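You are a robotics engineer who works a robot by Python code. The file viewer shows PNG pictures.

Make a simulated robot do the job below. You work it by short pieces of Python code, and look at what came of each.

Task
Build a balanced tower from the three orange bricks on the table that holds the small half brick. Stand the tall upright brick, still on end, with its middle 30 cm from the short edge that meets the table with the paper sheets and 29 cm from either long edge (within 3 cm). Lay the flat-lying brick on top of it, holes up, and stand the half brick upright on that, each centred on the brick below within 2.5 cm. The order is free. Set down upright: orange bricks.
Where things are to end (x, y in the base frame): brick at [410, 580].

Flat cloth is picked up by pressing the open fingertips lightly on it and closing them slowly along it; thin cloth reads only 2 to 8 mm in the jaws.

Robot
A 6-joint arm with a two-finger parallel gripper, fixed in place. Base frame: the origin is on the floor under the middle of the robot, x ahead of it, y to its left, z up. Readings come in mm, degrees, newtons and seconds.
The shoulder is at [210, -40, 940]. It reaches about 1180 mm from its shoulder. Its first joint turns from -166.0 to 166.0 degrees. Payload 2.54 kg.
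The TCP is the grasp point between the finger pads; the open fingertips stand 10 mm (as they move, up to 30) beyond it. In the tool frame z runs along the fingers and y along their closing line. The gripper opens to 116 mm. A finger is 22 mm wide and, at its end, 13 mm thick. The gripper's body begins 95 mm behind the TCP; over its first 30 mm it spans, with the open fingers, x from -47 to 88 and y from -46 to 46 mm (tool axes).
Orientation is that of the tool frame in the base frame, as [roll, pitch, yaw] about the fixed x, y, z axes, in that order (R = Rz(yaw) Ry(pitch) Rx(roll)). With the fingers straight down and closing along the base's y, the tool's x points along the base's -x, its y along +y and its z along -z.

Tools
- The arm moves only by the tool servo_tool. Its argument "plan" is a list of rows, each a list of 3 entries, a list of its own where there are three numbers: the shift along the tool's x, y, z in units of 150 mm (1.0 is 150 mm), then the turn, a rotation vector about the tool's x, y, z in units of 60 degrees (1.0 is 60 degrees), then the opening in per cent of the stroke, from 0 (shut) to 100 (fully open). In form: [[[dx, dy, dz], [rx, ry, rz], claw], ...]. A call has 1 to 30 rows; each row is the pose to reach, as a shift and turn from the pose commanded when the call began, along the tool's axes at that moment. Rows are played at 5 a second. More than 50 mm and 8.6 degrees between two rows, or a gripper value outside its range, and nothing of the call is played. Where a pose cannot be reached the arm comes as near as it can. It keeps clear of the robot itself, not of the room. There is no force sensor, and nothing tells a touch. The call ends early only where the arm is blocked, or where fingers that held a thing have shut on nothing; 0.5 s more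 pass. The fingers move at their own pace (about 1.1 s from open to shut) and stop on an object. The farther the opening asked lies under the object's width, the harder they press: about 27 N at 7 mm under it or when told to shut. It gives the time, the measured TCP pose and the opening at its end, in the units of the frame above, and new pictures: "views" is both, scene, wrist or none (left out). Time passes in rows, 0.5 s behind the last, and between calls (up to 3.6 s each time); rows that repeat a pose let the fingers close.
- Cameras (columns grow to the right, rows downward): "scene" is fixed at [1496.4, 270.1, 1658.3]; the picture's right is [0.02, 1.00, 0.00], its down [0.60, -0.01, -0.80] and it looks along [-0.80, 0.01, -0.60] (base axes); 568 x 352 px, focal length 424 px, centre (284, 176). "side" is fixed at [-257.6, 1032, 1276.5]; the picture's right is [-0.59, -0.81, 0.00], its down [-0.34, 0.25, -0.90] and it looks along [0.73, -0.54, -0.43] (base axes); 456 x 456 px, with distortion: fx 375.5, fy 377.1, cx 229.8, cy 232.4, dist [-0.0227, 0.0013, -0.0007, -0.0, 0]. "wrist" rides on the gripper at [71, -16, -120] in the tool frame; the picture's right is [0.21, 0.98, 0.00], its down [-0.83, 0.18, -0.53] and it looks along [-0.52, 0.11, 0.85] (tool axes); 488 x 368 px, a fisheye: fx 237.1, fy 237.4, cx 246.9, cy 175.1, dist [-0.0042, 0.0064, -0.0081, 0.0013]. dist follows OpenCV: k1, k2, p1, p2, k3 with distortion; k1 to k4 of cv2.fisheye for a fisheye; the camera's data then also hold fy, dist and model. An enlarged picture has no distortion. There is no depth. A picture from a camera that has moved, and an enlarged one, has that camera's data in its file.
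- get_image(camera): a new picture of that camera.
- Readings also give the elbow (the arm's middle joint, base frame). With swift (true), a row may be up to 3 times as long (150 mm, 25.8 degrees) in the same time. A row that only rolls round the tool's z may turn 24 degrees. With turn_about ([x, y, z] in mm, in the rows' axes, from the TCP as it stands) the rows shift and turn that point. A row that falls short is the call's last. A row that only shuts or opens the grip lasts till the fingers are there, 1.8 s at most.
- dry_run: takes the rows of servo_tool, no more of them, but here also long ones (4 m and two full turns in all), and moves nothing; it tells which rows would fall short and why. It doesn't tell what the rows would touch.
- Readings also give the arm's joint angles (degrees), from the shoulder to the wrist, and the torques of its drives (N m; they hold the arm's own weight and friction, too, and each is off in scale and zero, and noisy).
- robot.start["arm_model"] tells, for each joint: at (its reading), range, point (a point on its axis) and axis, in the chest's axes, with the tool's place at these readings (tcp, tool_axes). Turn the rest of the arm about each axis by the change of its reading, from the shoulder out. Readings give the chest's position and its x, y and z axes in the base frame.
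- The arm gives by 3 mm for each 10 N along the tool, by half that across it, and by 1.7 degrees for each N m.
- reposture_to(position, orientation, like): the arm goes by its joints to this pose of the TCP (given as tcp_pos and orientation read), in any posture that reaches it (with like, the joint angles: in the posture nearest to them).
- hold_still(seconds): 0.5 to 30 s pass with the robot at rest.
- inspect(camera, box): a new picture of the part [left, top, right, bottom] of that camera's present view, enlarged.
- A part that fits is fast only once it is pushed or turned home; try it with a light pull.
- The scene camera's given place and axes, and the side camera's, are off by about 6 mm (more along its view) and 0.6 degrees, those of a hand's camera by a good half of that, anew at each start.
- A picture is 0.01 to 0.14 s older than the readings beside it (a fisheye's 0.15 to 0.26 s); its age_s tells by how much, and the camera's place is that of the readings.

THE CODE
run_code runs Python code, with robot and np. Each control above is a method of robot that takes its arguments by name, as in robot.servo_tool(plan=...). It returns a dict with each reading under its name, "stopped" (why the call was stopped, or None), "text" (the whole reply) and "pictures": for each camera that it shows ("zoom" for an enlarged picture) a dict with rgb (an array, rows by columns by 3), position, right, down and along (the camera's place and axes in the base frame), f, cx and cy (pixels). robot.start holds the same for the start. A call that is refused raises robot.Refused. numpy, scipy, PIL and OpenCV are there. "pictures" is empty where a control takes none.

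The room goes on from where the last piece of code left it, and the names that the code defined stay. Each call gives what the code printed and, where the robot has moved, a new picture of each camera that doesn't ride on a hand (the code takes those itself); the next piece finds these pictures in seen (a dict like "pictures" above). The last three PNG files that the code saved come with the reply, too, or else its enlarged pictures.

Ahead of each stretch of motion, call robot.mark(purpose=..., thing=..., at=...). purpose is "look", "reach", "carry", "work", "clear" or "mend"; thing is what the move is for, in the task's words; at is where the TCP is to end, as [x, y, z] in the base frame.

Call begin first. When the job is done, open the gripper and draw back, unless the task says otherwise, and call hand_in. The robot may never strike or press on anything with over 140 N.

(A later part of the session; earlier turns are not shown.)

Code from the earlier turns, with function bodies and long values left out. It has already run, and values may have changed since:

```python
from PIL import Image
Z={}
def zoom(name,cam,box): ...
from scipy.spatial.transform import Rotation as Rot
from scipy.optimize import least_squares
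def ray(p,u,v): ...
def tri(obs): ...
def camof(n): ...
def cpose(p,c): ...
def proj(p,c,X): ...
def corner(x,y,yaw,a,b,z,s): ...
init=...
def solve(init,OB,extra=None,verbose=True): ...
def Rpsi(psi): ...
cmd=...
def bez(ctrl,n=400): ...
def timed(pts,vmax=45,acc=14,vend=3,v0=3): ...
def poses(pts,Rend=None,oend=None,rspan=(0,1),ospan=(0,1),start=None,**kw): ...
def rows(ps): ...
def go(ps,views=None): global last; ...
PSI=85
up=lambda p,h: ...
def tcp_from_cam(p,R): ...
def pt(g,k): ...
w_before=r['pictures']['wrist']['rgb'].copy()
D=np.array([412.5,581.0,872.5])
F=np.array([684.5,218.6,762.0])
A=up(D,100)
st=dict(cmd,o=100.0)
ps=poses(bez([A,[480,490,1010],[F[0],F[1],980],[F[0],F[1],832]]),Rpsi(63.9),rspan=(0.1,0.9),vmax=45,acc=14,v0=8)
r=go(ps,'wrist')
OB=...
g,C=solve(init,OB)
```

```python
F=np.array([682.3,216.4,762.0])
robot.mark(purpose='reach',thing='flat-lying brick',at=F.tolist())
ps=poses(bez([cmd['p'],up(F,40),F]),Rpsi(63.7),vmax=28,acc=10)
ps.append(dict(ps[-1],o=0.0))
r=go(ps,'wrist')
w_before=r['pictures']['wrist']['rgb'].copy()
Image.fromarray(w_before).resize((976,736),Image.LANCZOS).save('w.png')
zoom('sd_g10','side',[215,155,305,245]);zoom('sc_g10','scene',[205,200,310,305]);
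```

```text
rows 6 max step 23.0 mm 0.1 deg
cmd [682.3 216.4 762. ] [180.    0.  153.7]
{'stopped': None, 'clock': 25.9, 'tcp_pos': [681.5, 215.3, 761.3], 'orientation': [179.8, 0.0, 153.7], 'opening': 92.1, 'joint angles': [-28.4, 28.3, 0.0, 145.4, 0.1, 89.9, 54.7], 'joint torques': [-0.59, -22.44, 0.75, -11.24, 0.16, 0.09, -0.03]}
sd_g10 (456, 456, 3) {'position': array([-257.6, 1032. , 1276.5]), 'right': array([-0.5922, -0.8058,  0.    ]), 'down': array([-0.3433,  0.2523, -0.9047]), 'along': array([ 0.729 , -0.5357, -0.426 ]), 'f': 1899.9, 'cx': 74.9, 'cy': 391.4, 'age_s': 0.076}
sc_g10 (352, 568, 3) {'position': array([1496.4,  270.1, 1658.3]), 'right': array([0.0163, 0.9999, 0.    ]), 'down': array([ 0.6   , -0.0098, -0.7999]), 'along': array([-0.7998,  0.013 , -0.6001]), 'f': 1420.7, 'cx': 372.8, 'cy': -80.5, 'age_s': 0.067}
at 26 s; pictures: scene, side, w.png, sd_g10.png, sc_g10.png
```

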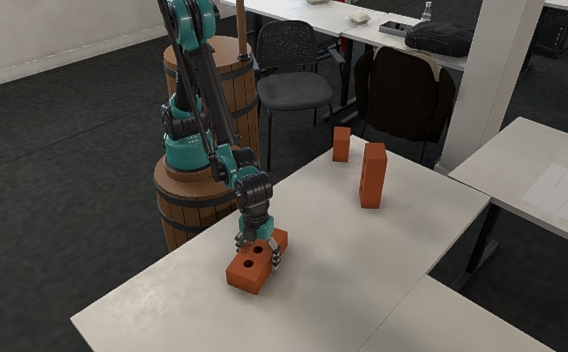

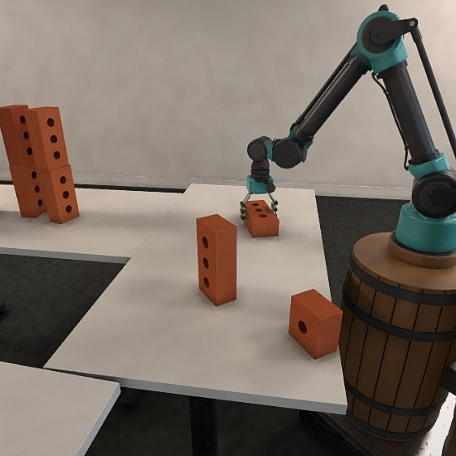

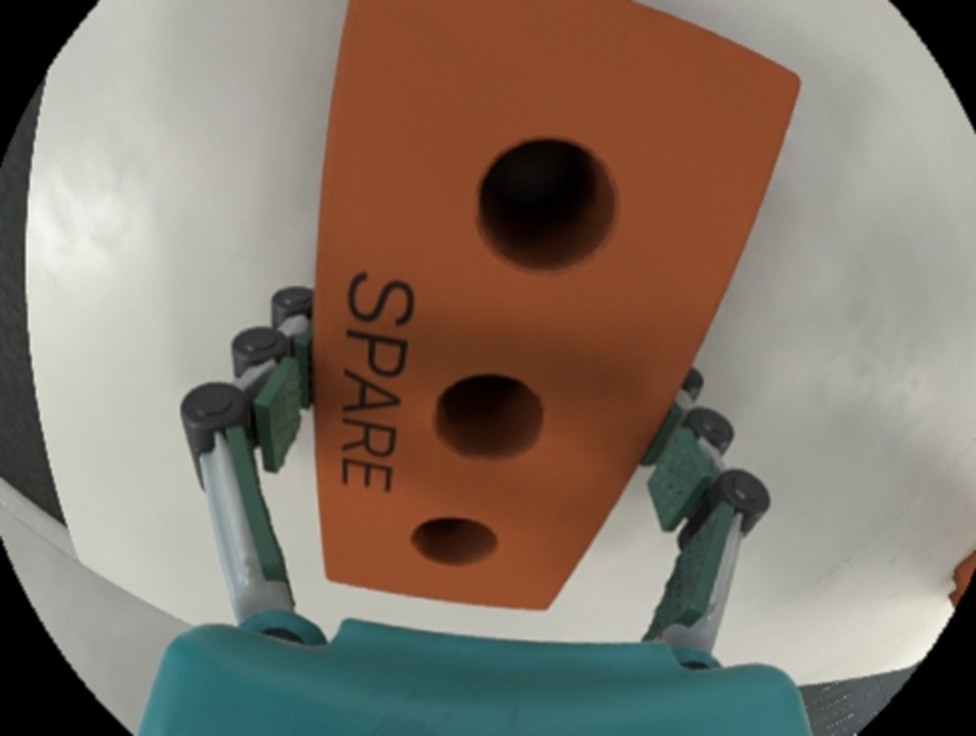

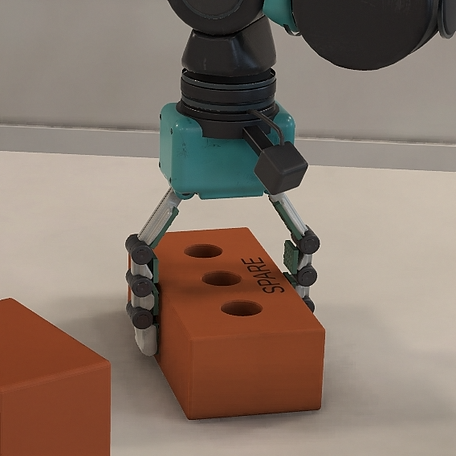

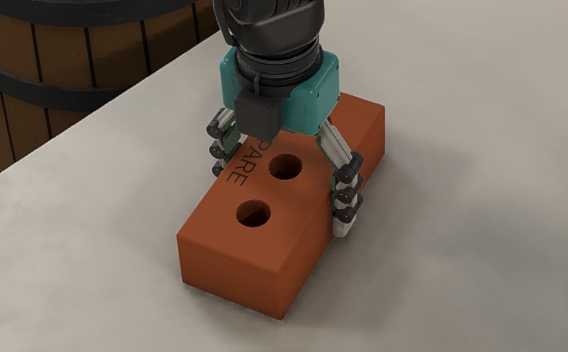

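```python
E=np.array([412.7,580.6,961.0])
path=bez([F,[675,226,880],[590,340,1030],[E[0],E[1],1035],up(E,18)])
dist=np.linalg.norm(path[:,:2]-E[:2],axis=1)
print('least height over the tall brick within 190 mm:',(path[(dist<190)&(dist>5),2]-E[2]).min())
assert (path[(dist<190)&(dist>5),2]-E[2]).min()>20
robot.mark(purpose='carry',thing='flat-lying brick',at=E.tolist())
r=go(poses(path,Rpsi(PSI),rspan=(0.1,0.85),vmax=36,acc=8),'wrist')
Image.fromarray(np.hstack([w_before,r['pictures']['wrist']['rgb']])).resize((1464,552),Image.LANCZOS).save('w.png')
zoom('sd_g11','side',[165,150,270,255]);zoom('sc_g11','scene',[335,95,425,175]);
```

```text
least height over the tall brick within 190 mm: 29.184259590689066
rows 20 max step 35.5 mm 1.8 deg
cmd [412.7 580.6 979. ] [-180.    0.  175.]
{'stopped': None, 'clock': 30.3, 'tcp_pos': [412.6, 581.3, 978.3], 'orientation': [179.7, 0.3, 174.8], 'opening': 92.1, 'joint angles': [-72.0, 23.1, 0.0, 108.5, -0.2, 89.7, 77.2], 'joint torques': [0.26, -26.51, 0.24, -16.36, 0.21, 0.15, -0.13]}
sd_g11 (456, 456, 3) {'position': array([-257.6, 1032. , 1276.5]), 'right': array([-0.5922, -0.8058,  0.    ]), 'down': array([-0.3433,  0.2523, -0.9047]), 'along': array([ 0.729 , -0.5357, -0.426 ]), 'f': 1628.9, 'cx': 281.3, 'cy': 357.2, 'age_s': 0.084}
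sc_g11 (352, 568, 3) {'position': array([1496.4,  270.1, 1658.3]), 'right': array([0.0163, 0.9999, 0.    ]), 'down': array([ 0.6   , -0.0098, -0.7999]), 'along': array([-0.7998,  0.013 , -0.6001]), 'f': 1864.7, 'cx': -138.4, 'cy': 356.4, 'age_s': 0.075}
at 30 s; pictures: scene, side, w.png, sd_g11.png, sc_g11.png
```

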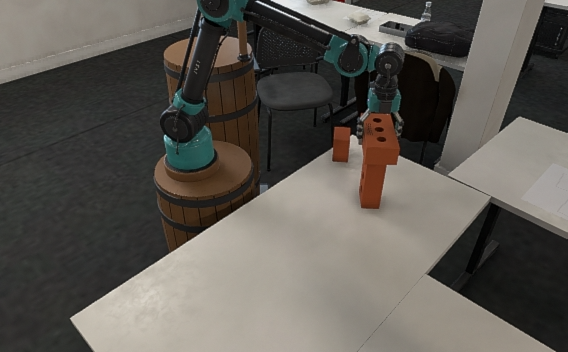

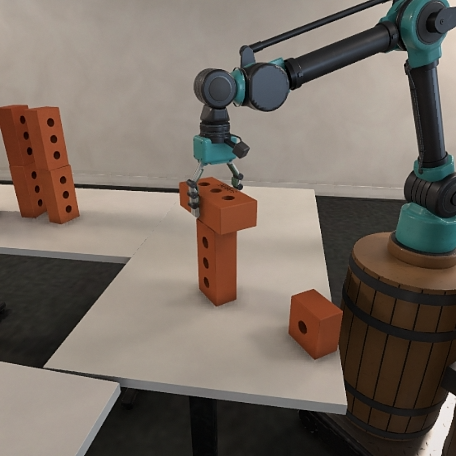

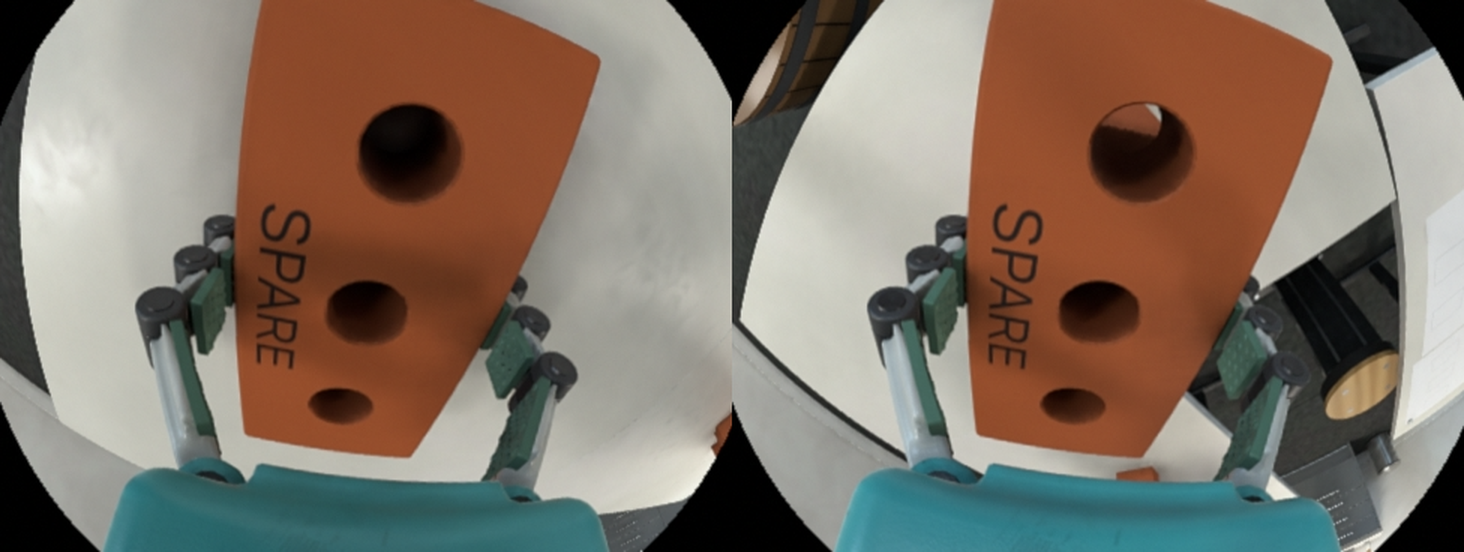

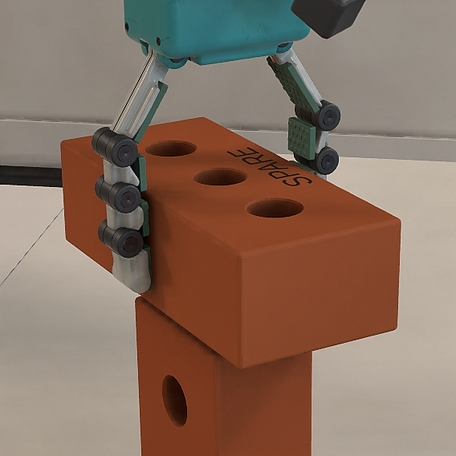

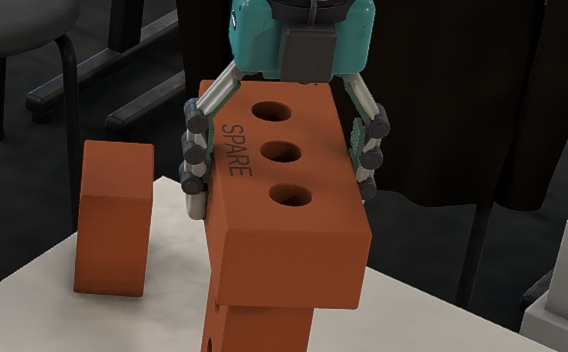

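```python
def fitbox(dims,obs,x0):
    def res(x):
        R=Rot.from_euler('xyz',x[3:],degrees=True)
        return np.concatenate([proj(Z[n],C[camof(n)],x[:3]+R.apply(np.array(s)*np.array(dims)/2))[0]-[u,v] for s,n,u,v in obs])
    s=least_squares(res,x0);print('pose',s.x.round(1),'rms',np.sqrt(np.mean(s.fun**2)).round(2),'bottom',round(s.x[2]-dims[2]/2,1),'top',round(s.x[2]+dims[2]/2,1));return s.x
FD=[198.9,90.5,58.3]
x=fitbox(FD,[((-1,-1,1),'sd_g11',402,219),((1,-1,1),'sd_g11',203,116),((1,1,1),'sd_g11',60,141),((-1,1,1),'sd_g11',241,254),((1,1,-1),'sd_g11',65,238),((-1,1,-1),'sd_g11',241,369),((-1,-1,-1),'sd_g11',397,329),((0,0,1),'sd_g11',220,177),
((-1,-1,1),'sc_g11',200,80),((1,1,1),'sc_g11',372,234),((1,-1,1),'sc_g11',226,230),((1,-1,-1),'sc_g11',216,304),((1,1,-1),'sc_g11',358,310),((0,0,1),'sc_g11',280.5,151.5)],[412,580,975,0,0,-5])
print('tall top',g['zt']+g['L'],g['T3x'],g['T3y'])
```

```text
pose [ 4.134e+02  5.792e+02  9.755e+02  1.000e-01 -4.000e-01 -5.000e+00] rms 0.59 bottom 946.3 top 1004.6
tall top 927.6664145321051 412.6608294527448 579.9512590596242
at 30 s; pictures: none, as the robot has not moved
```

```python
E=np.array([412.2,581.2,960.0])
robot.mark(purpose='carry',thing='flat-lying brick',at=E.tolist())
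r=go(poses(bez([cmd['p'],up(E,10),E]),vmax=8,acc=3,v0=3,vend=1),'wrist')
Image.fromarray(np.hstack([w_before,r['pictures']['wrist']['rgb']])).resize((1464,552),Image.LANCZOS).save('w.png')
zoom('sd_g12','side',[165,150,270,255]);zoom('sc_g12','scene',[335,95,425,175]);
```

```text
rows 4 max step 6.9 mm 0.0 deg
cmd [412.2 581.2 960. ] [-180.    0.  175.]
{'stopped': None, 'clock': 31.3, 'tcp_pos': [411.6, 581.2, 959.6], 'orientation': [179.8, -0.1, 174.9], 'opening': 92.1, 'joint angles': [-72.0, 23.9, 0.0, 110.7, 0.0, 89.7, 77.2], 'joint torques': [-0.91, -26.06, 0.26, -14.12, 0.08, 0.21, -0.16]}
sd_g12 (456, 456, 3) {'position': array([-257.6, 1032. , 1276.5]), 'right': array([-0.5922, -0.8058,  0.    ]), 'down': array([-0.3433,  0.2523, -0.9047]), 'along': array([ 0.729 , -0.5357, -0.426 ]), 'f': 1628.9, 'cx': 281.3, 'cy': 357.2, 'age_s': 0.086}
sc_g12 (352, 568, 3) {'position': array([1496.4,  270.1, 1658.3]), 'right': array([0.0163, 0.9999, 0.    ]), 'down': array([ 0.6   , -0.0098, -0.7999]), 'along': array([-0.7998,  0.013 , -0.6001]), 'f': 1864.7, 'cx': -138.4, 'cy': 356.4, 'age_s': 0.077}
at 31 s; pictures: scene, side, w.png, sd_g12.png, sc_g12.png
```

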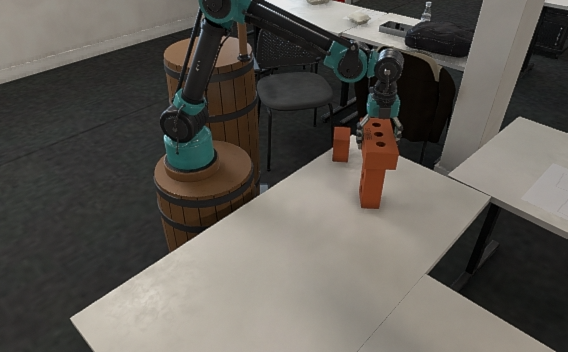

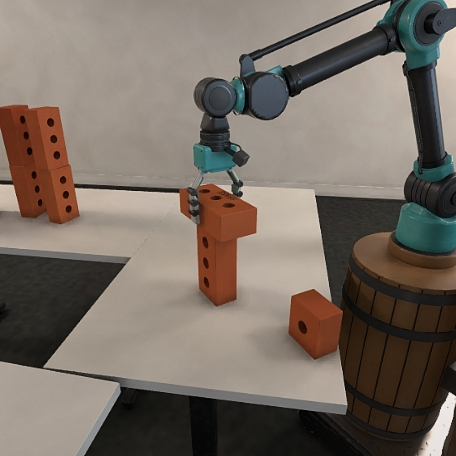

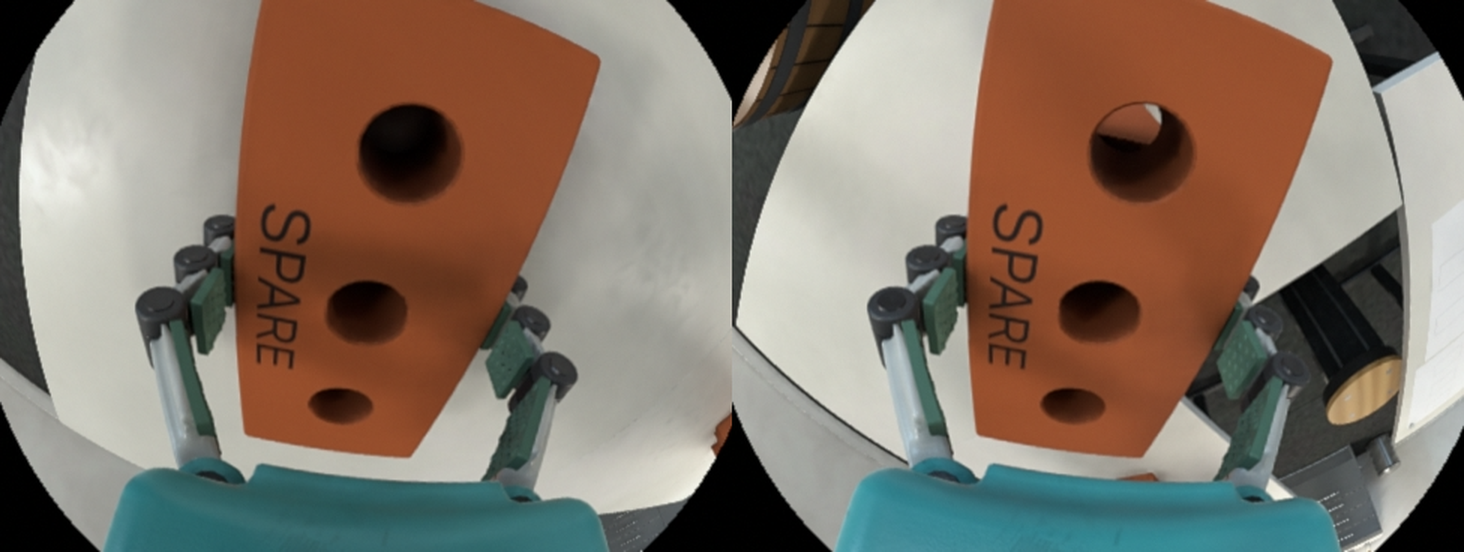

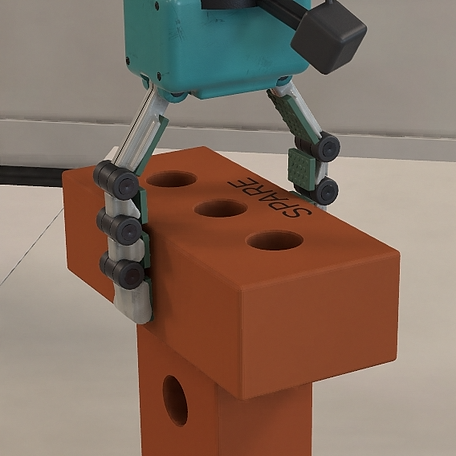

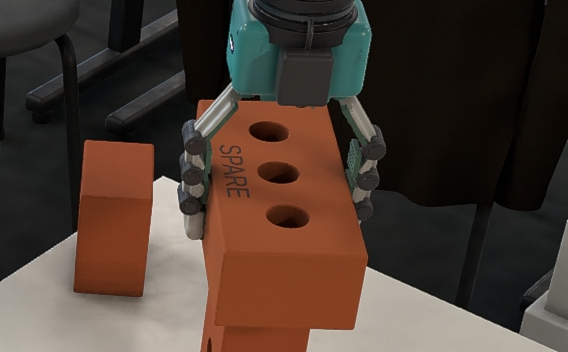

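```python
x=fitbox(FD,[((-1,-1,1),'sd_g12',400.5,252),((1,-1,1),'sd_g12',204,146),((1,1,1),'sd_g12',62,171),((-1,1,1),'sd_g12',242,287),((1,1,-1),'sd_g12',67,266),((-1,1,-1),'sd_g12',242,401),((-1,-1,-1),'sd_g12',396,360),((0,0,1),'sd_g12',221,209),
((-1,-1,1),'sc_g12',198,99.5),((1,1,1),'sc_g12',368,256),((1,-1,1),'sc_g12',223,252),((1,-1,-1),'sc_g12',213.5,324.5),((1,1,-1),'sc_g12',355,330),((0,0,1),'sc_g12',278,172.5)],[412,580,957,0,0,-5])
assert abs(x[2]-FD[2]/2-927.7)<1.8
print('half brick check',proj(Z['sc_g12'],C['scene'],np.array([pt(g,('H',1,-1,0)),pt(g,('H',1,1,0)),pt(g,('H',-1,1,1))])).round(1))
H=np.array([145.9,520.0,772.0])
A=up(E,72)
robot.mark(purpose='clear',thing='flat-lying brick',at=A.tolist())
st=dict(cmd,o=100.0)
r=go([st]+poses(bez([E,A]),start=st,vmax=30,acc=10,vend=12))
assert not r['stopped'] and r['opening']>110
path=bez([A,[290,553,1065],[H[0],H[1],1050],[H[0],H[1],950],up(H,95)])
print('lowest TCP over the tower',path[path[:,0]>250,2].min())
robot.mark(purpose='reach',thing='half brick',at=H.tolist())
r=go(poses(path,Rpsi(81),oend=82,ospan=(0.4,0.8),vmax=42,acc=13,v0=8),'wrist')
Image.fromarray(r['pictures']['wrist']['rgb']).resize((976,736),Image.LANCZOS).save('w.png')
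zoom('w_h13','wrist',[170,55,330,215]);zoom('sd_g13','side',[150,175,290,315]);
print(proj(Z['w_h13'],C['wrist'],np.array([pt(g,('H',a,b,1)) for a,b in[(-1,-1),(-1,1),(1,1),(1,-1)]])).round(1))
```

```text
pose [ 4.125e+02  5.798e+02  9.586e+02  4.000e-01 -2.000e-01 -5.000e+00] rms 0.79 bottom 929.5 top 987.8
half brick check [[ 73.9 292.9]
 [142.  297.7]
 [153.  144.2]]
rows 6 max step 20.2 mm 0.0 deg
cmd [ 412.2  581.2 1032. ] [-180.    0.  175.]
{'stopped': None, 'clock': 33.4, 'tcp_pos': [411.8, 580.2, 1032.7], 'orientation': [179.9, -0.1, 174.9], 'opening': 116.0, 'joint angles': [-72.0, 21.4, 0.0, 101.2, 0.0, 89.8, 77.2], 'joint torques': [-0.78, -25.96, -0.21, -16.46, 0.2, 0.22, -0.1]}
lowest TCP over the tower 1032.0
rows 12 max step 41.2 mm 0.4 deg
cmd [145.9 520.  867. ] [-180.    0.  171.]
{'stopped': None, 'clock': 36.1, 'tcp_pos': [147.3, 518.5, 865.6], 'orientation': [-179.9, 0.3, 171.0], 'opening': 95.0, 'joint angles': [-96.7, 20.0, 0.0, 128.5, -0.3, 90.1, 105.8], 'joint torques': [-1.2, -21.26, 0.83, -13.92, 0.13, 0.31, -0.12]}
w_h13 (488, 488, 3) {'position': array([ 73.5, 515.6, 986.8]), 'right': array([-0.0542,  0.9986, -0.003 ]), 'down': array([0.8418, 0.0473, 0.5377]), 'along': array([ 0.5371,  0.0266, -0.8431]), 'f': 631.1, 'cx': 233.5, 'cy': 371.5, 'age_s': 0.228}
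sd_g13 (456, 456, 3) {'position': array([-257.6, 1032. , 1276.5]), 'right': array([-0.5922, -0.8058,  0.    ]), 'down': array([-0.3433,  0.2523, -0.9047]), 'along': array([ 0.729 , -0.5357, -0.426 ]), 'f': 1220.3, 'cx': 259.9, 'cy': 186.9, 'age_s': 0.095}
[[154.8 106. ]
 [397.4 160.9]
 [297.9 449.1]
 [112.3 417.2]]
at 36 s; pictures: scene, side, w.png, w_h13.png, sd_g13.png
```

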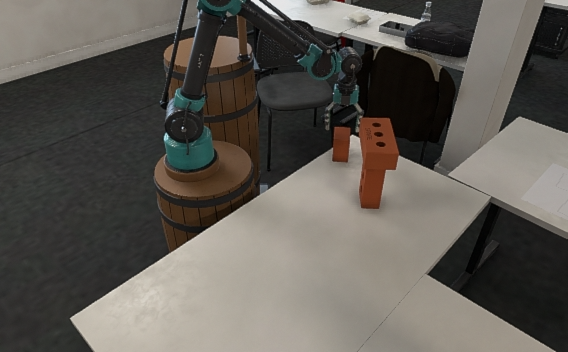

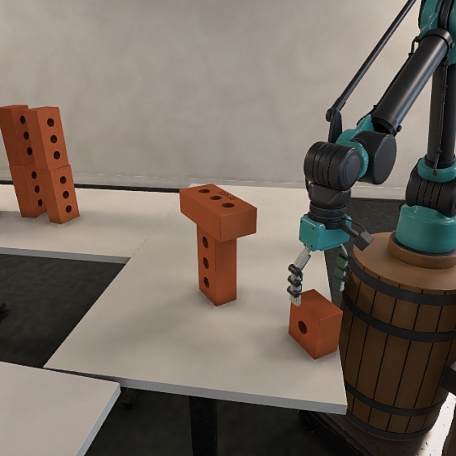

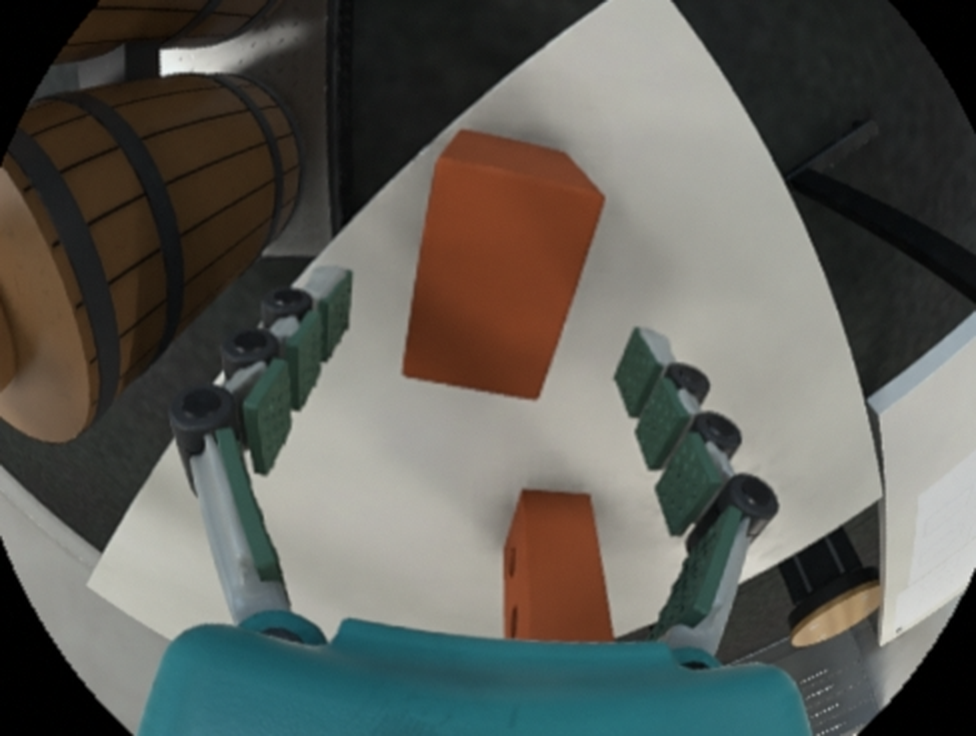

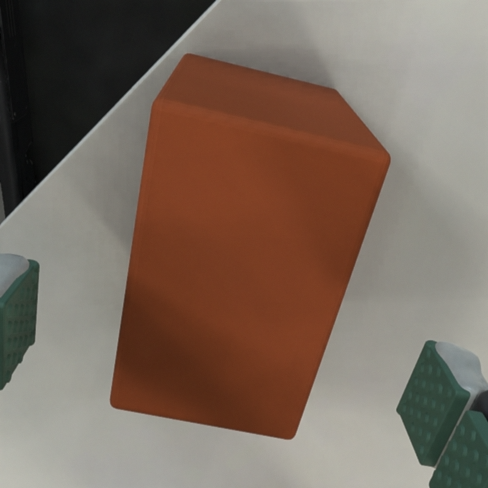

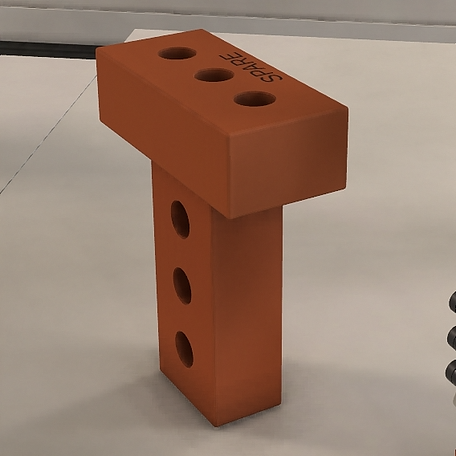

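```python
H=np.array([145.2,519.8,772.0])
ps=poses(bez([cmd['p'],up(H,50),H]),vmax=30,acc=10)
ps.append(dict(ps[-1],o=0.0))
r=go(ps,'wrist')
w_before=r['pictures']['wrist']['rgb'].copy()
print(tcp_from_cam(r['pictures']['wrist'],cmd['R']))
Image.fromarray(w_before).resize((976,736),Image.LANCZOS).save('w.png')
zoom('sd_g14','side',[260,250,380,370]);zoom('sc_g14','scene',[315,105,425,215]);
```

```text
rows 7 max step 24.5 mm 0.0 deg
cmd [145.2 519.8 772. ] [-180.    0.  171.]
{'stopped': None, 'clock': 39.5, 'tcp_pos': [146.9, 518.9, 772.1], 'orientation': [179.8, 0.2, 170.9], 'opening': 59.8, 'joint angles': [-96.7, 29.1, 0.0, 141.8, -0.3, 89.8, 105.9], 'joint torques': [-0.18, -24.78, 0.9, -10.92, 0.18, 0.4, -0.08]}
[144.72882362 519.99616643 772.8       ]
sd_g14 (456, 456, 3) {'position': array([-257.6, 1032. , 1276.5]), 'right': array([-0.5922, -0.8058,  0.    ]), 'down': array([-0.3433,  0.2523, -0.9047]), 'along': array([ 0.729 , -0.5357, -0.426 ]), 'f': 1414.9, 'cx': -114.0, 'cy': -65.4, 'age_s': 0.068}
sc_g14 (352, 568, 3) {'position': array([1496.4,  270.1, 1658.3]), 'right': array([0.0163, 0.9999, 0.    ]), 'down': array([ 0.6   , -0.0098, -0.7999]), 'along': array([-0.7998,  0.013 , -0.6001]), 'f': 1356.1, 'cx': 8.8, 'cy': 227.2, 'age_s': 0.092}
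at 40 s; pictures: scene, side, w.png, sd_g14.png, sc_g14.png
```

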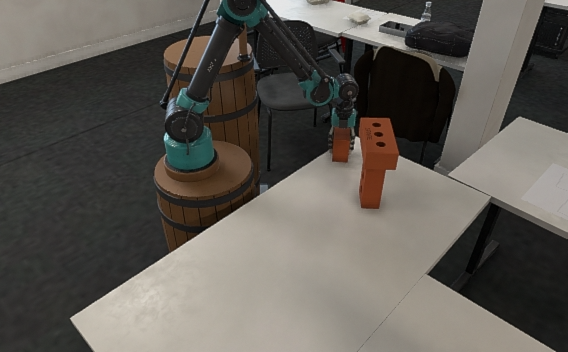

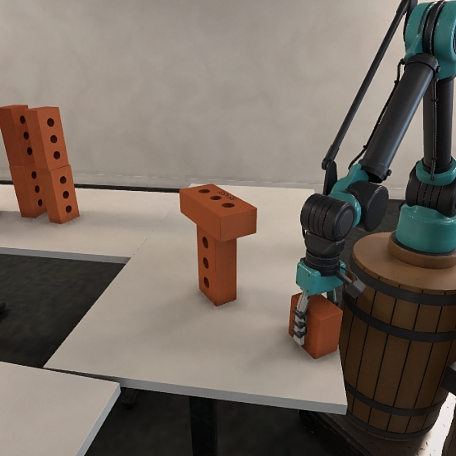

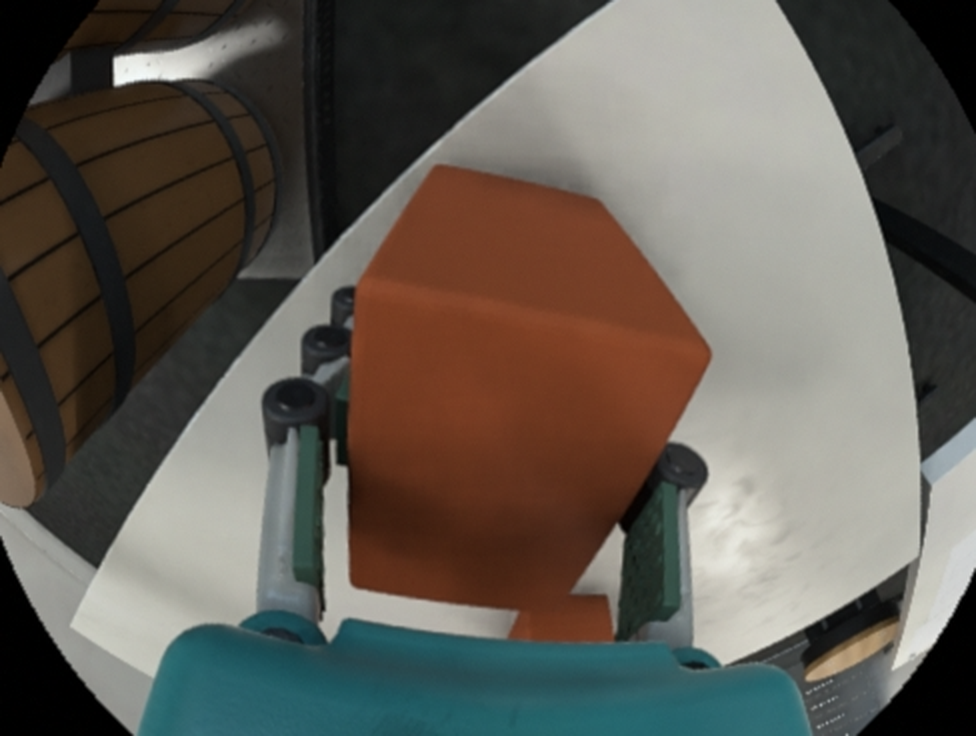

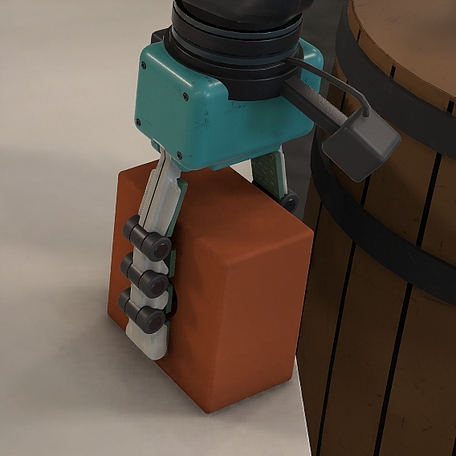

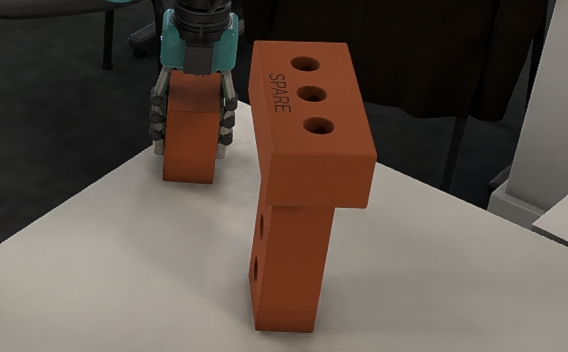

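```python
xF=fitbox(FD,[((-1,-1,1),'sd_g13',349.5,108),((1,-1,1),'sd_g13',202,28),((1,1,1),'sd_g13',95.5,47),((-1,1,1),'sd_g13',230,134),((1,1,-1),'sd_g13',99.5,119),((-1,1,-1),'sd_g13',230,220),((-1,-1,-1),'sd_g13',346,189),((0,0,1),'sd_g13',214.5,75),
((-1,-1,1),'sc_g14',253,40),((-1,1,1),'sc_g14',347,42.5),((1,1,1),'sc_g14',377,154),((1,-1,1),'sc_g14',271,151),((1,-1,-1),'sc_g14',265,204),((1,1,-1),'sc_g14',367.5,208),((0,0,1),'sc_g14',311.5,93.5)],[412,580,957,0,0,-5])
K=np.array([412.2,581.2,1030.0])
path=bez([H,up(H,210),[150,521,1140],up(K,85),up(K,18)])
near=path[:,0]>235
print('least clearance',(path[near,2]-K[2]).min(), 'x when level with the top',path[np.argmax(path[:,2]>K[2]+5),0])
assert (path[near,2]-K[2]).min()>15
robot.mark(purpose='carry',thing='half brick',at=K.tolist())
r=go(poses(path,Rpsi(PSI),vmax=36,acc=8),'wrist')
Image.fromarray(np.hstack([w_before,r['pictures']['wrist']['rgb']])).resize((1464,552),Image.LANCZOS).save('w.png')
zoom('sd_g15','side',[160,130,275,245]);zoom('sc_g15','scene',[335,85,425,175]);
```

```text
pose [ 4.125e+02  5.798e+02  9.588e+02  4.000e-01 -2.000e-01 -5.100e+00] rms 0.6 bottom 929.6 top 987.9
least clearance 18.0 x when level with the top 198.1881592158783
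rows 19 max step 35.0 mm 0.3 deg
cmd [ 412.2  581.2 1048. ] [-180.    0.  175.]
{'stopped': None, 'clock': 43.9, 'tcp_pos': [411.2, 580.9, 1047.2], 'orientation': [-179.9, 0.2, 174.7], 'opening': 59.8, 'joint angles': [-72.2, 21.2, 0.0, 99.0, -0.3, 90.0, 77.4], 'joint torques': [-0.73, -26.13, 0.9, -16.65, 0.25, 0.2, -0.21]}
sd_g15 (456, 456, 3) {'position': array([-257.6, 1032. , 1276.5]), 'right': array([-0.5922, -0.8058,  0.    ]), 'down': array([-0.3433,  0.2523, -0.9047]), 'along': array([ 0.729 , -0.5357, -0.426 ]), 'f': 1486.1, 'cx': 276.6, 'cy': 405.1, 'age_s': 0.077}
sc_g15 (352, 568, 3) {'position': array([1496.4,  270.1, 1658.3]), 'right': array([0.0163, 0.9999, 0.    ]), 'down': array([ 0.6   , -0.0098, -0.7999]), 'along': array([-0.7998,  0.013 , -0.6001]), 'f': 1657.5, 'cx': -91.5, 'cy': 355.9, 'age_s': 0.067}
at 44 s; pictures: scene, side, w.png, sd_g15.png, sc_g15.png
```

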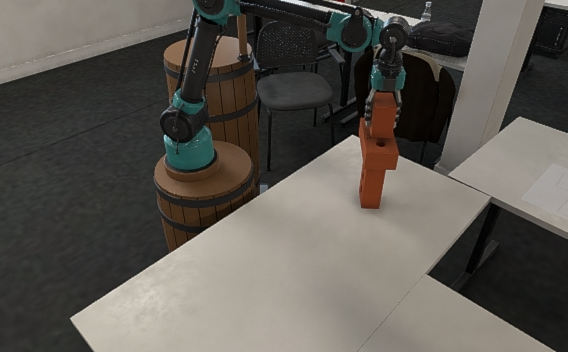

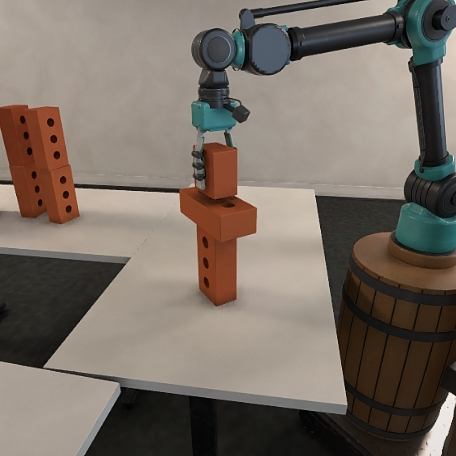

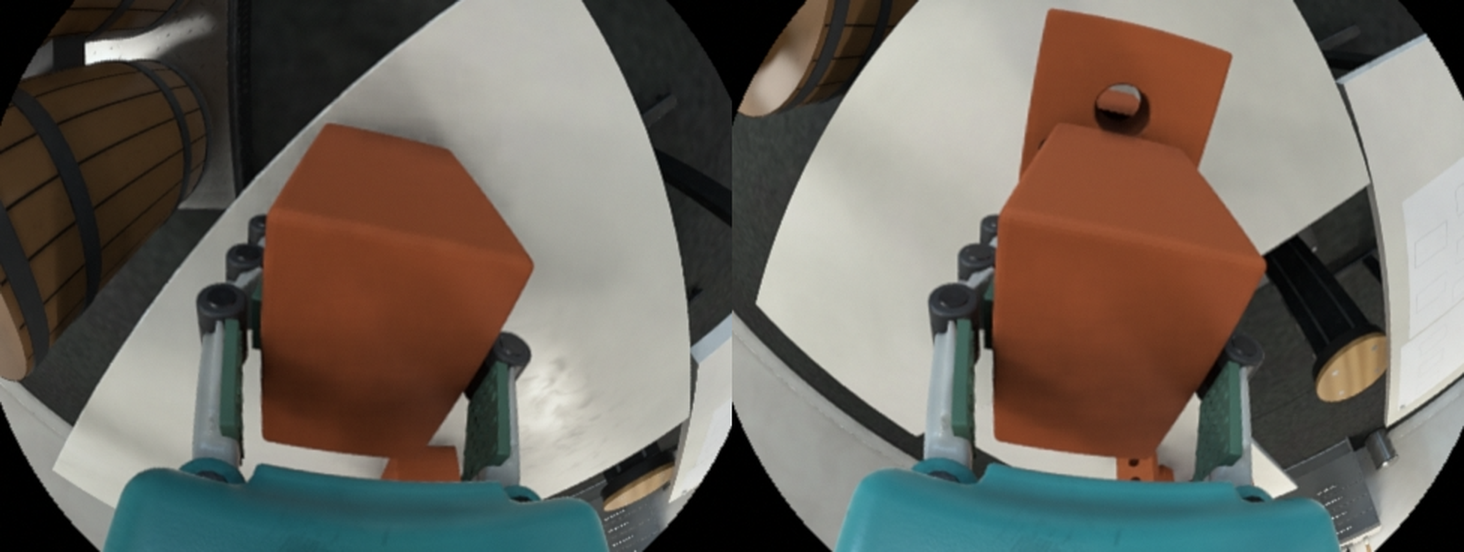

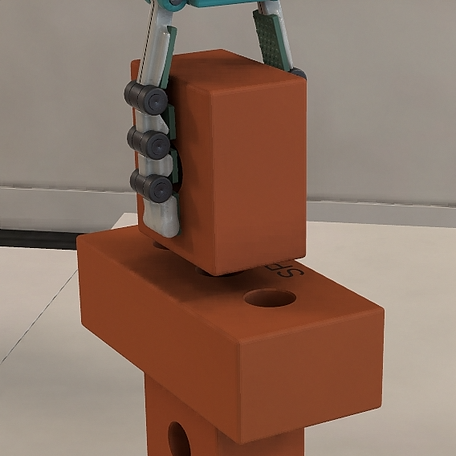

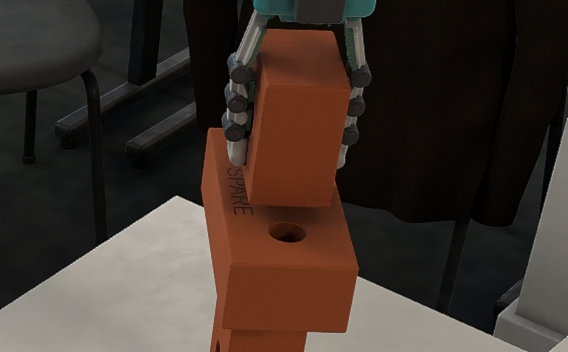

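```python
HD=[90.5,58.6,99.1]
x=fitbox(HD,[((-1,-1,1),'sd_g15',307,78),((1,-1,1),'sd_g15',220,48.5),((1,1,1),'sd_g15',130.5,60),((-1,1,1),'sd_g15',211,91),((1,1,-1),'sd_g15',139,229),((-1,1,-1),'sd_g15',216,277),((-1,-1,-1),'sd_g15',306,256),
((-1,1,1),'sc_g15',333,30.5),((1,1,1),'sc_g15',351,86),((1,-1,1),'sc_g15',262,83.5),((1,-1,-1),'sc_g15',249,204),((1,1,-1),'sc_g15',331,207)],[412,580,1055,0,0,-5])
gap=x[2]-HD[2]/2-(xF[2]+FD[2]/2);off=xF[:2]-x[:2];print('gap',gap,'off',off)
assert 15<gap<21 and np.abs(off).max()<4
K=cmd['p']+[off[0]*0.7,off[1]*0.7,-(gap+18)/2-0.6]
robot.mark(purpose='carry',thing='half brick',at=K.tolist())
r=go(poses(bez([cmd['p'],up(K,10),K]),vmax=8,acc=3,v0=3,vend=1),'wrist')
Image.fromarray(np.hstack([w_before,r['pictures']['wrist']['rgb']])).resize((1464,552),Image.LANCZOS).save('w.png')
zoom('sd_g16','side',[160,130,275,245]);zoom('sc_g16','scene',[335,85,425,175]);
```

```text
pose [ 4.1160e+02  5.8060e+02  1.0534e+03 -3.0000e-01 -2.0000e-01 -4.8000e+00] rms 1.38 bottom 1003.9 top 1103.0
gap 15.956431363697902 off [ 0.94949951 -0.74799575]
rows 4 max step 6.4 mm 0.0 deg
cmd [ 412.9  580.7 1030.4] [-180.    0.  175.]
{'stopped': None, 'clock': 44.9, 'tcp_pos': [413.1, 580.5, 1031.6], 'orientation': [179.9, 0.1, 174.8], 'opening': 59.8, 'joint angles': [-72.0, 21.4, 0.0, 101.1, -0.2, 89.8, 77.3], 'joint torques': [-1.15, -24.3, 1.6, -13.23, 0.23, 0.54, -0.06]}
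sd_g16 (456, 456, 3) {'position': array([-257.6, 1032. , 1276.5]), 'right': array([-0.5922, -0.8058,  0.    ]), 'down': array([-0.3433,  0.2523, -0.9047]), 'along': array([ 0.729 , -0.5357, -0.426 ]), 'f': 1486.1, 'cx': 276.6, 'cy': 405.1, 'age_s': 0.079}
sc_g16 (352, 568, 3) {'position': array([1496.4,  270.1, 1658.3]), 'right': array([0.0163, 0.9999, 0.    ]), 'down': array([ 0.6   , -0.0098, -0.7999]), 'along': array([-0.7998,  0.013 , -0.6001]), 'f': 1657.5, 'cx': -91.5, 'cy': 355.9, 'age_s': 0.069}
at 45 s; pictures: scene, side, w.png, sd_g16.png, sc_g16.png
```

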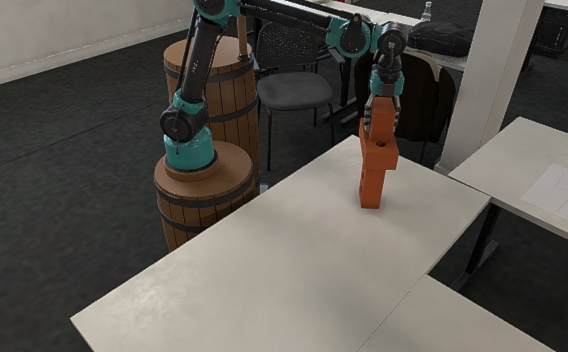

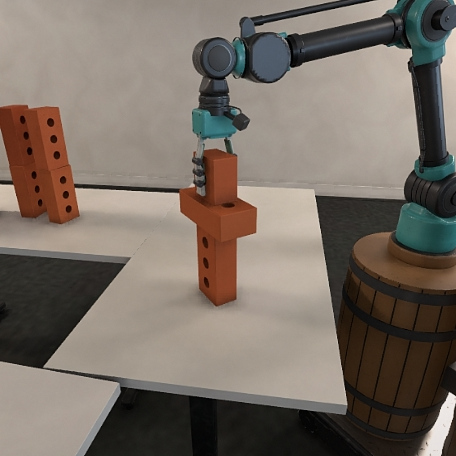

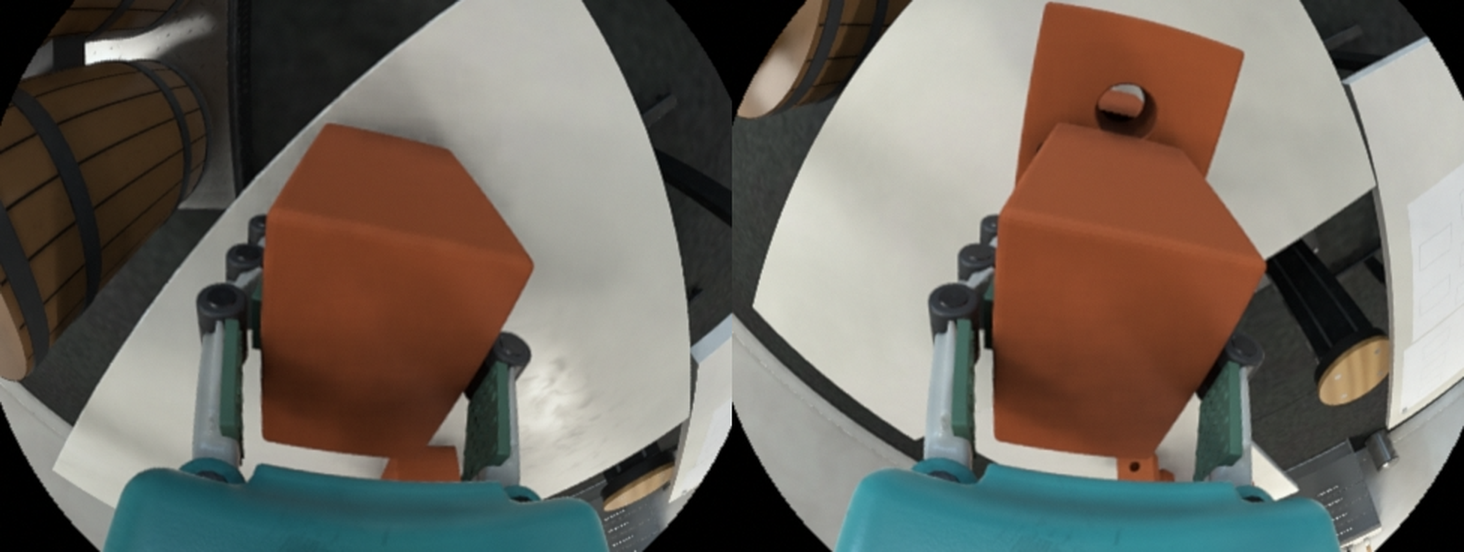

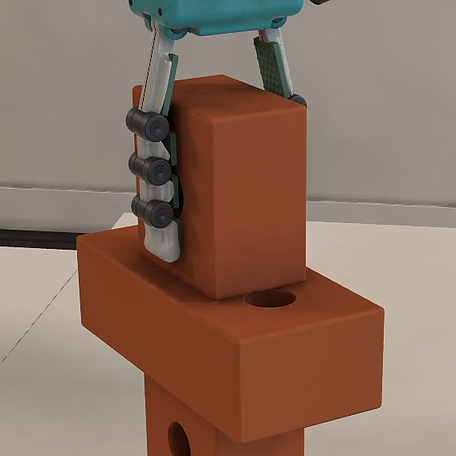

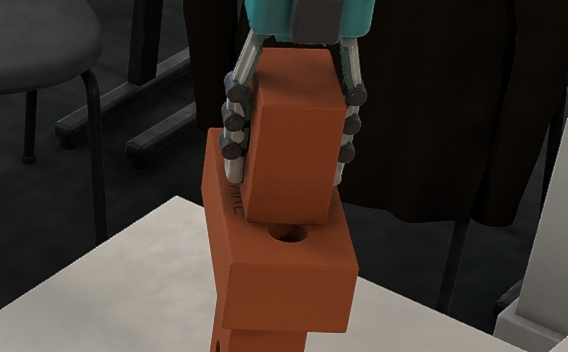

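```python
A=up(K,190)
robot.mark(purpose='clear',thing='half brick',at=A.tolist())
st=dict(cmd,o=100.0)
r=go([st]+poses(bez([K,A]),start=st,vmax=36,acc=10),'wrist')
zoom('w_17','wrist',[185,30,345,190]);zoom('sd_17','side',[135,145,303,313]);zoom('sc_17','scene',[320,90,440,215]);
```

```text
rows 10 max step 33.2 mm 0.0 deg
cmd [ 412.9  580.7 1220.4] [-180.    0.  175.]
{'stopped': None, 'clock': 48.1, 'tcp_pos': [413.2, 580.5, 1218.3], 'orientation': [179.9, 0.2, 175.0], 'opening': 115.9, 'joint angles': [-72.0, 22.8, 0.0, 73.0, -0.2, 89.8, 77.0], 'joint torques': [0.04, -25.84, 1.49, -16.45, 0.27, 0.18, -0.17]}
w_17 (488, 488, 3) {'position': array([ 340.3,  570.6, 1340.5]), 'right': array([-0.1286,  0.9917,  0.0013]), 'down': array([0.837 , 0.108 , 0.5363]), 'along': array([ 0.5318,  0.07  , -0.844 ]), 'f': 593.8, 'cx': 183.6, 'cy': 448.1, 'age_s': 0.217}
sd_17 (456, 456, 3) {'position': array([-257.6, 1032. , 1276.5]), 'right': array([-0.5922, -0.8058,  0.    ]), 'down': array([-0.3433,  0.2523, -0.9047]), 'along': array([ 0.729 , -0.5357, -0.426 ]), 'f': 1016.3, 'cx': 257.3, 'cy': 237.0, 'age_s': 0.085}
sc_17 (352, 568, 3) {'position': array([1496.4,  270.1, 1658.3]), 'right': array([0.0163, 0.9999, 0.    ]), 'down': array([ 0.6   , -0.0098, -0.7999]), 'along': array([-0.7998,  0.013 , -0.6001]), 'f': 1193.4, 'cx': 13.7, 'cy': 242.2, 'age_s': 0.075}
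at 48 s; pictures: scene, side, w_17.png, sd_17.png, sc_17.png
```

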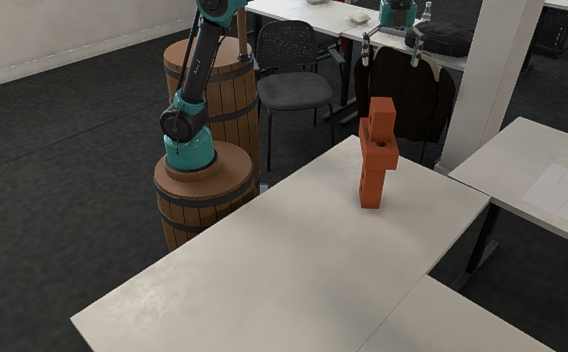

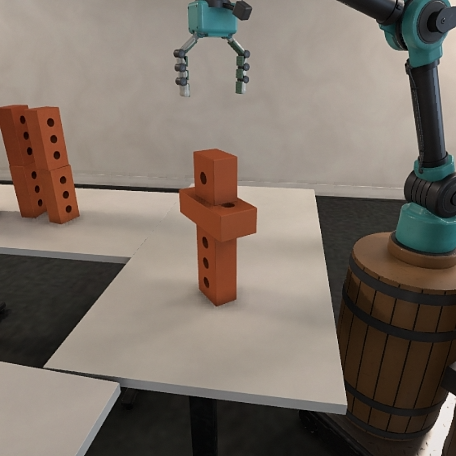

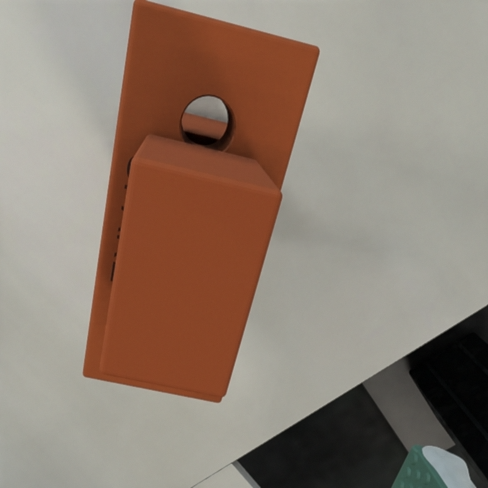

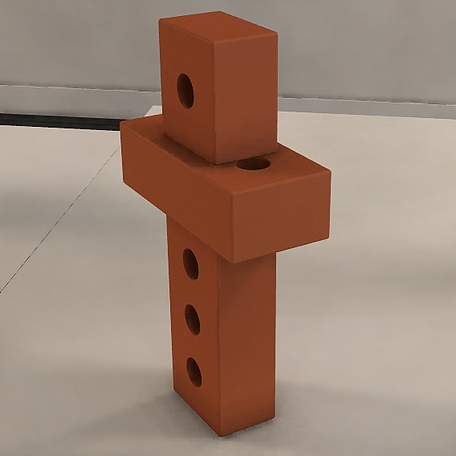

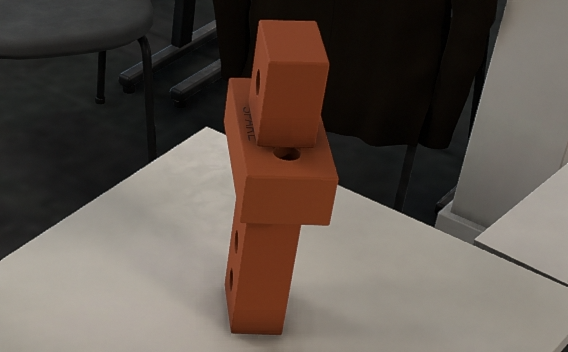

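```python
np.set_printoptions(suppress=True)
xh=fitbox(HD,[((-1,-1,1),'sd_17',278,33),((1,-1,1),'sd_17',219,10.5),((1,1,1),'sd_17',158,19),((-1,1,1),'sd_17',214,42),((1,1,-1),'sd_17',164,133),((-1,1,-1),'sd_17',216,165),((-1,-1,-1),'sd_17',277,151),
((-1,-1,1),'sc_17',259,19),((-1,1,1),'sc_17',316,20.5),((1,1,1),'sc_17',329,63),((1,-1,-1),'sc_17',257,144),((1,1,-1),'sc_17',316,147)],[412,580,1037,0,0,-5])
xf=fitbox(FD,[((-1,-1,1),'sd_17',331.5,171),((1,1,1),'sd_17',120,121),((-1,1,1),'sd_17',232,194),((1,1,-1),'sd_17',123,181),((-1,1,-1),'sd_17',233,264),((-1,-1,-1),'sd_17',329,238),
((-1,-1,1),'sc_17',229,78),((1,1,1),'sc_17',338,178),((1,-1,-1),'sc_17',239,222),((1,1,-1),'sc_17',329.5,225.5)],[412,580,957,0,0,-5])
xt=fitbox([90.6,58.9,198.9],[((1,1,-1),'sd_17',173.5,388),((-1,1,-1),'sd_17',220,437.5),((-1,-1,-1),'sd_17',275,417),((0,1,0),'sd_17',193,320),((0,1,0.556),'sd_17',191,264),((1,-1,-1),'sc_17',231,333),((1,1,-1),'sc_17',282,335)],[412,580,828,0,0,-5])
c0=pt(g,('C','c0'))[:2];c1=pt(g,('C','c1'))[:2];c2=pt(g,('C','c2'))[:2]
u=(c1-c0)/np.linalg.norm(c1-c0);v=(c2-c0)/np.linalg.norm(c2-c0)
print('from short edge',(xt[:2]-c0)@v,'from long edges',(xt[:2]-c0)@u,(c1-xt[:2])@u)
print('offsets',np.linalg.norm(xf[:2]-xt[:2]),np.linalg.norm(xh[:2]-xf[:2]))
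```

```text
pose [ 412.2  580.2 1038.7   -0.2   -0.1   -4.2] rms 0.82 bottom 989.2 top 1088.3
pose [413.1 579.7 958.6  -0.   -0.3  -4.8] rms 0.4 bottom 929.5 top 987.8
pose [411.7 580.8 829.   -0.4  -0.9  -4.7] rms 0.21 bottom 729.6 top 928.5
from short edge 299.2588839000236 from long edges 286.5820143639109 292.9288070428067
offsets 1.761073157788553 0.9669480572314539
at 48 s; pictures: none, as the robot has not moved
```

Request:
hand_in()

```text
Handed in.
```

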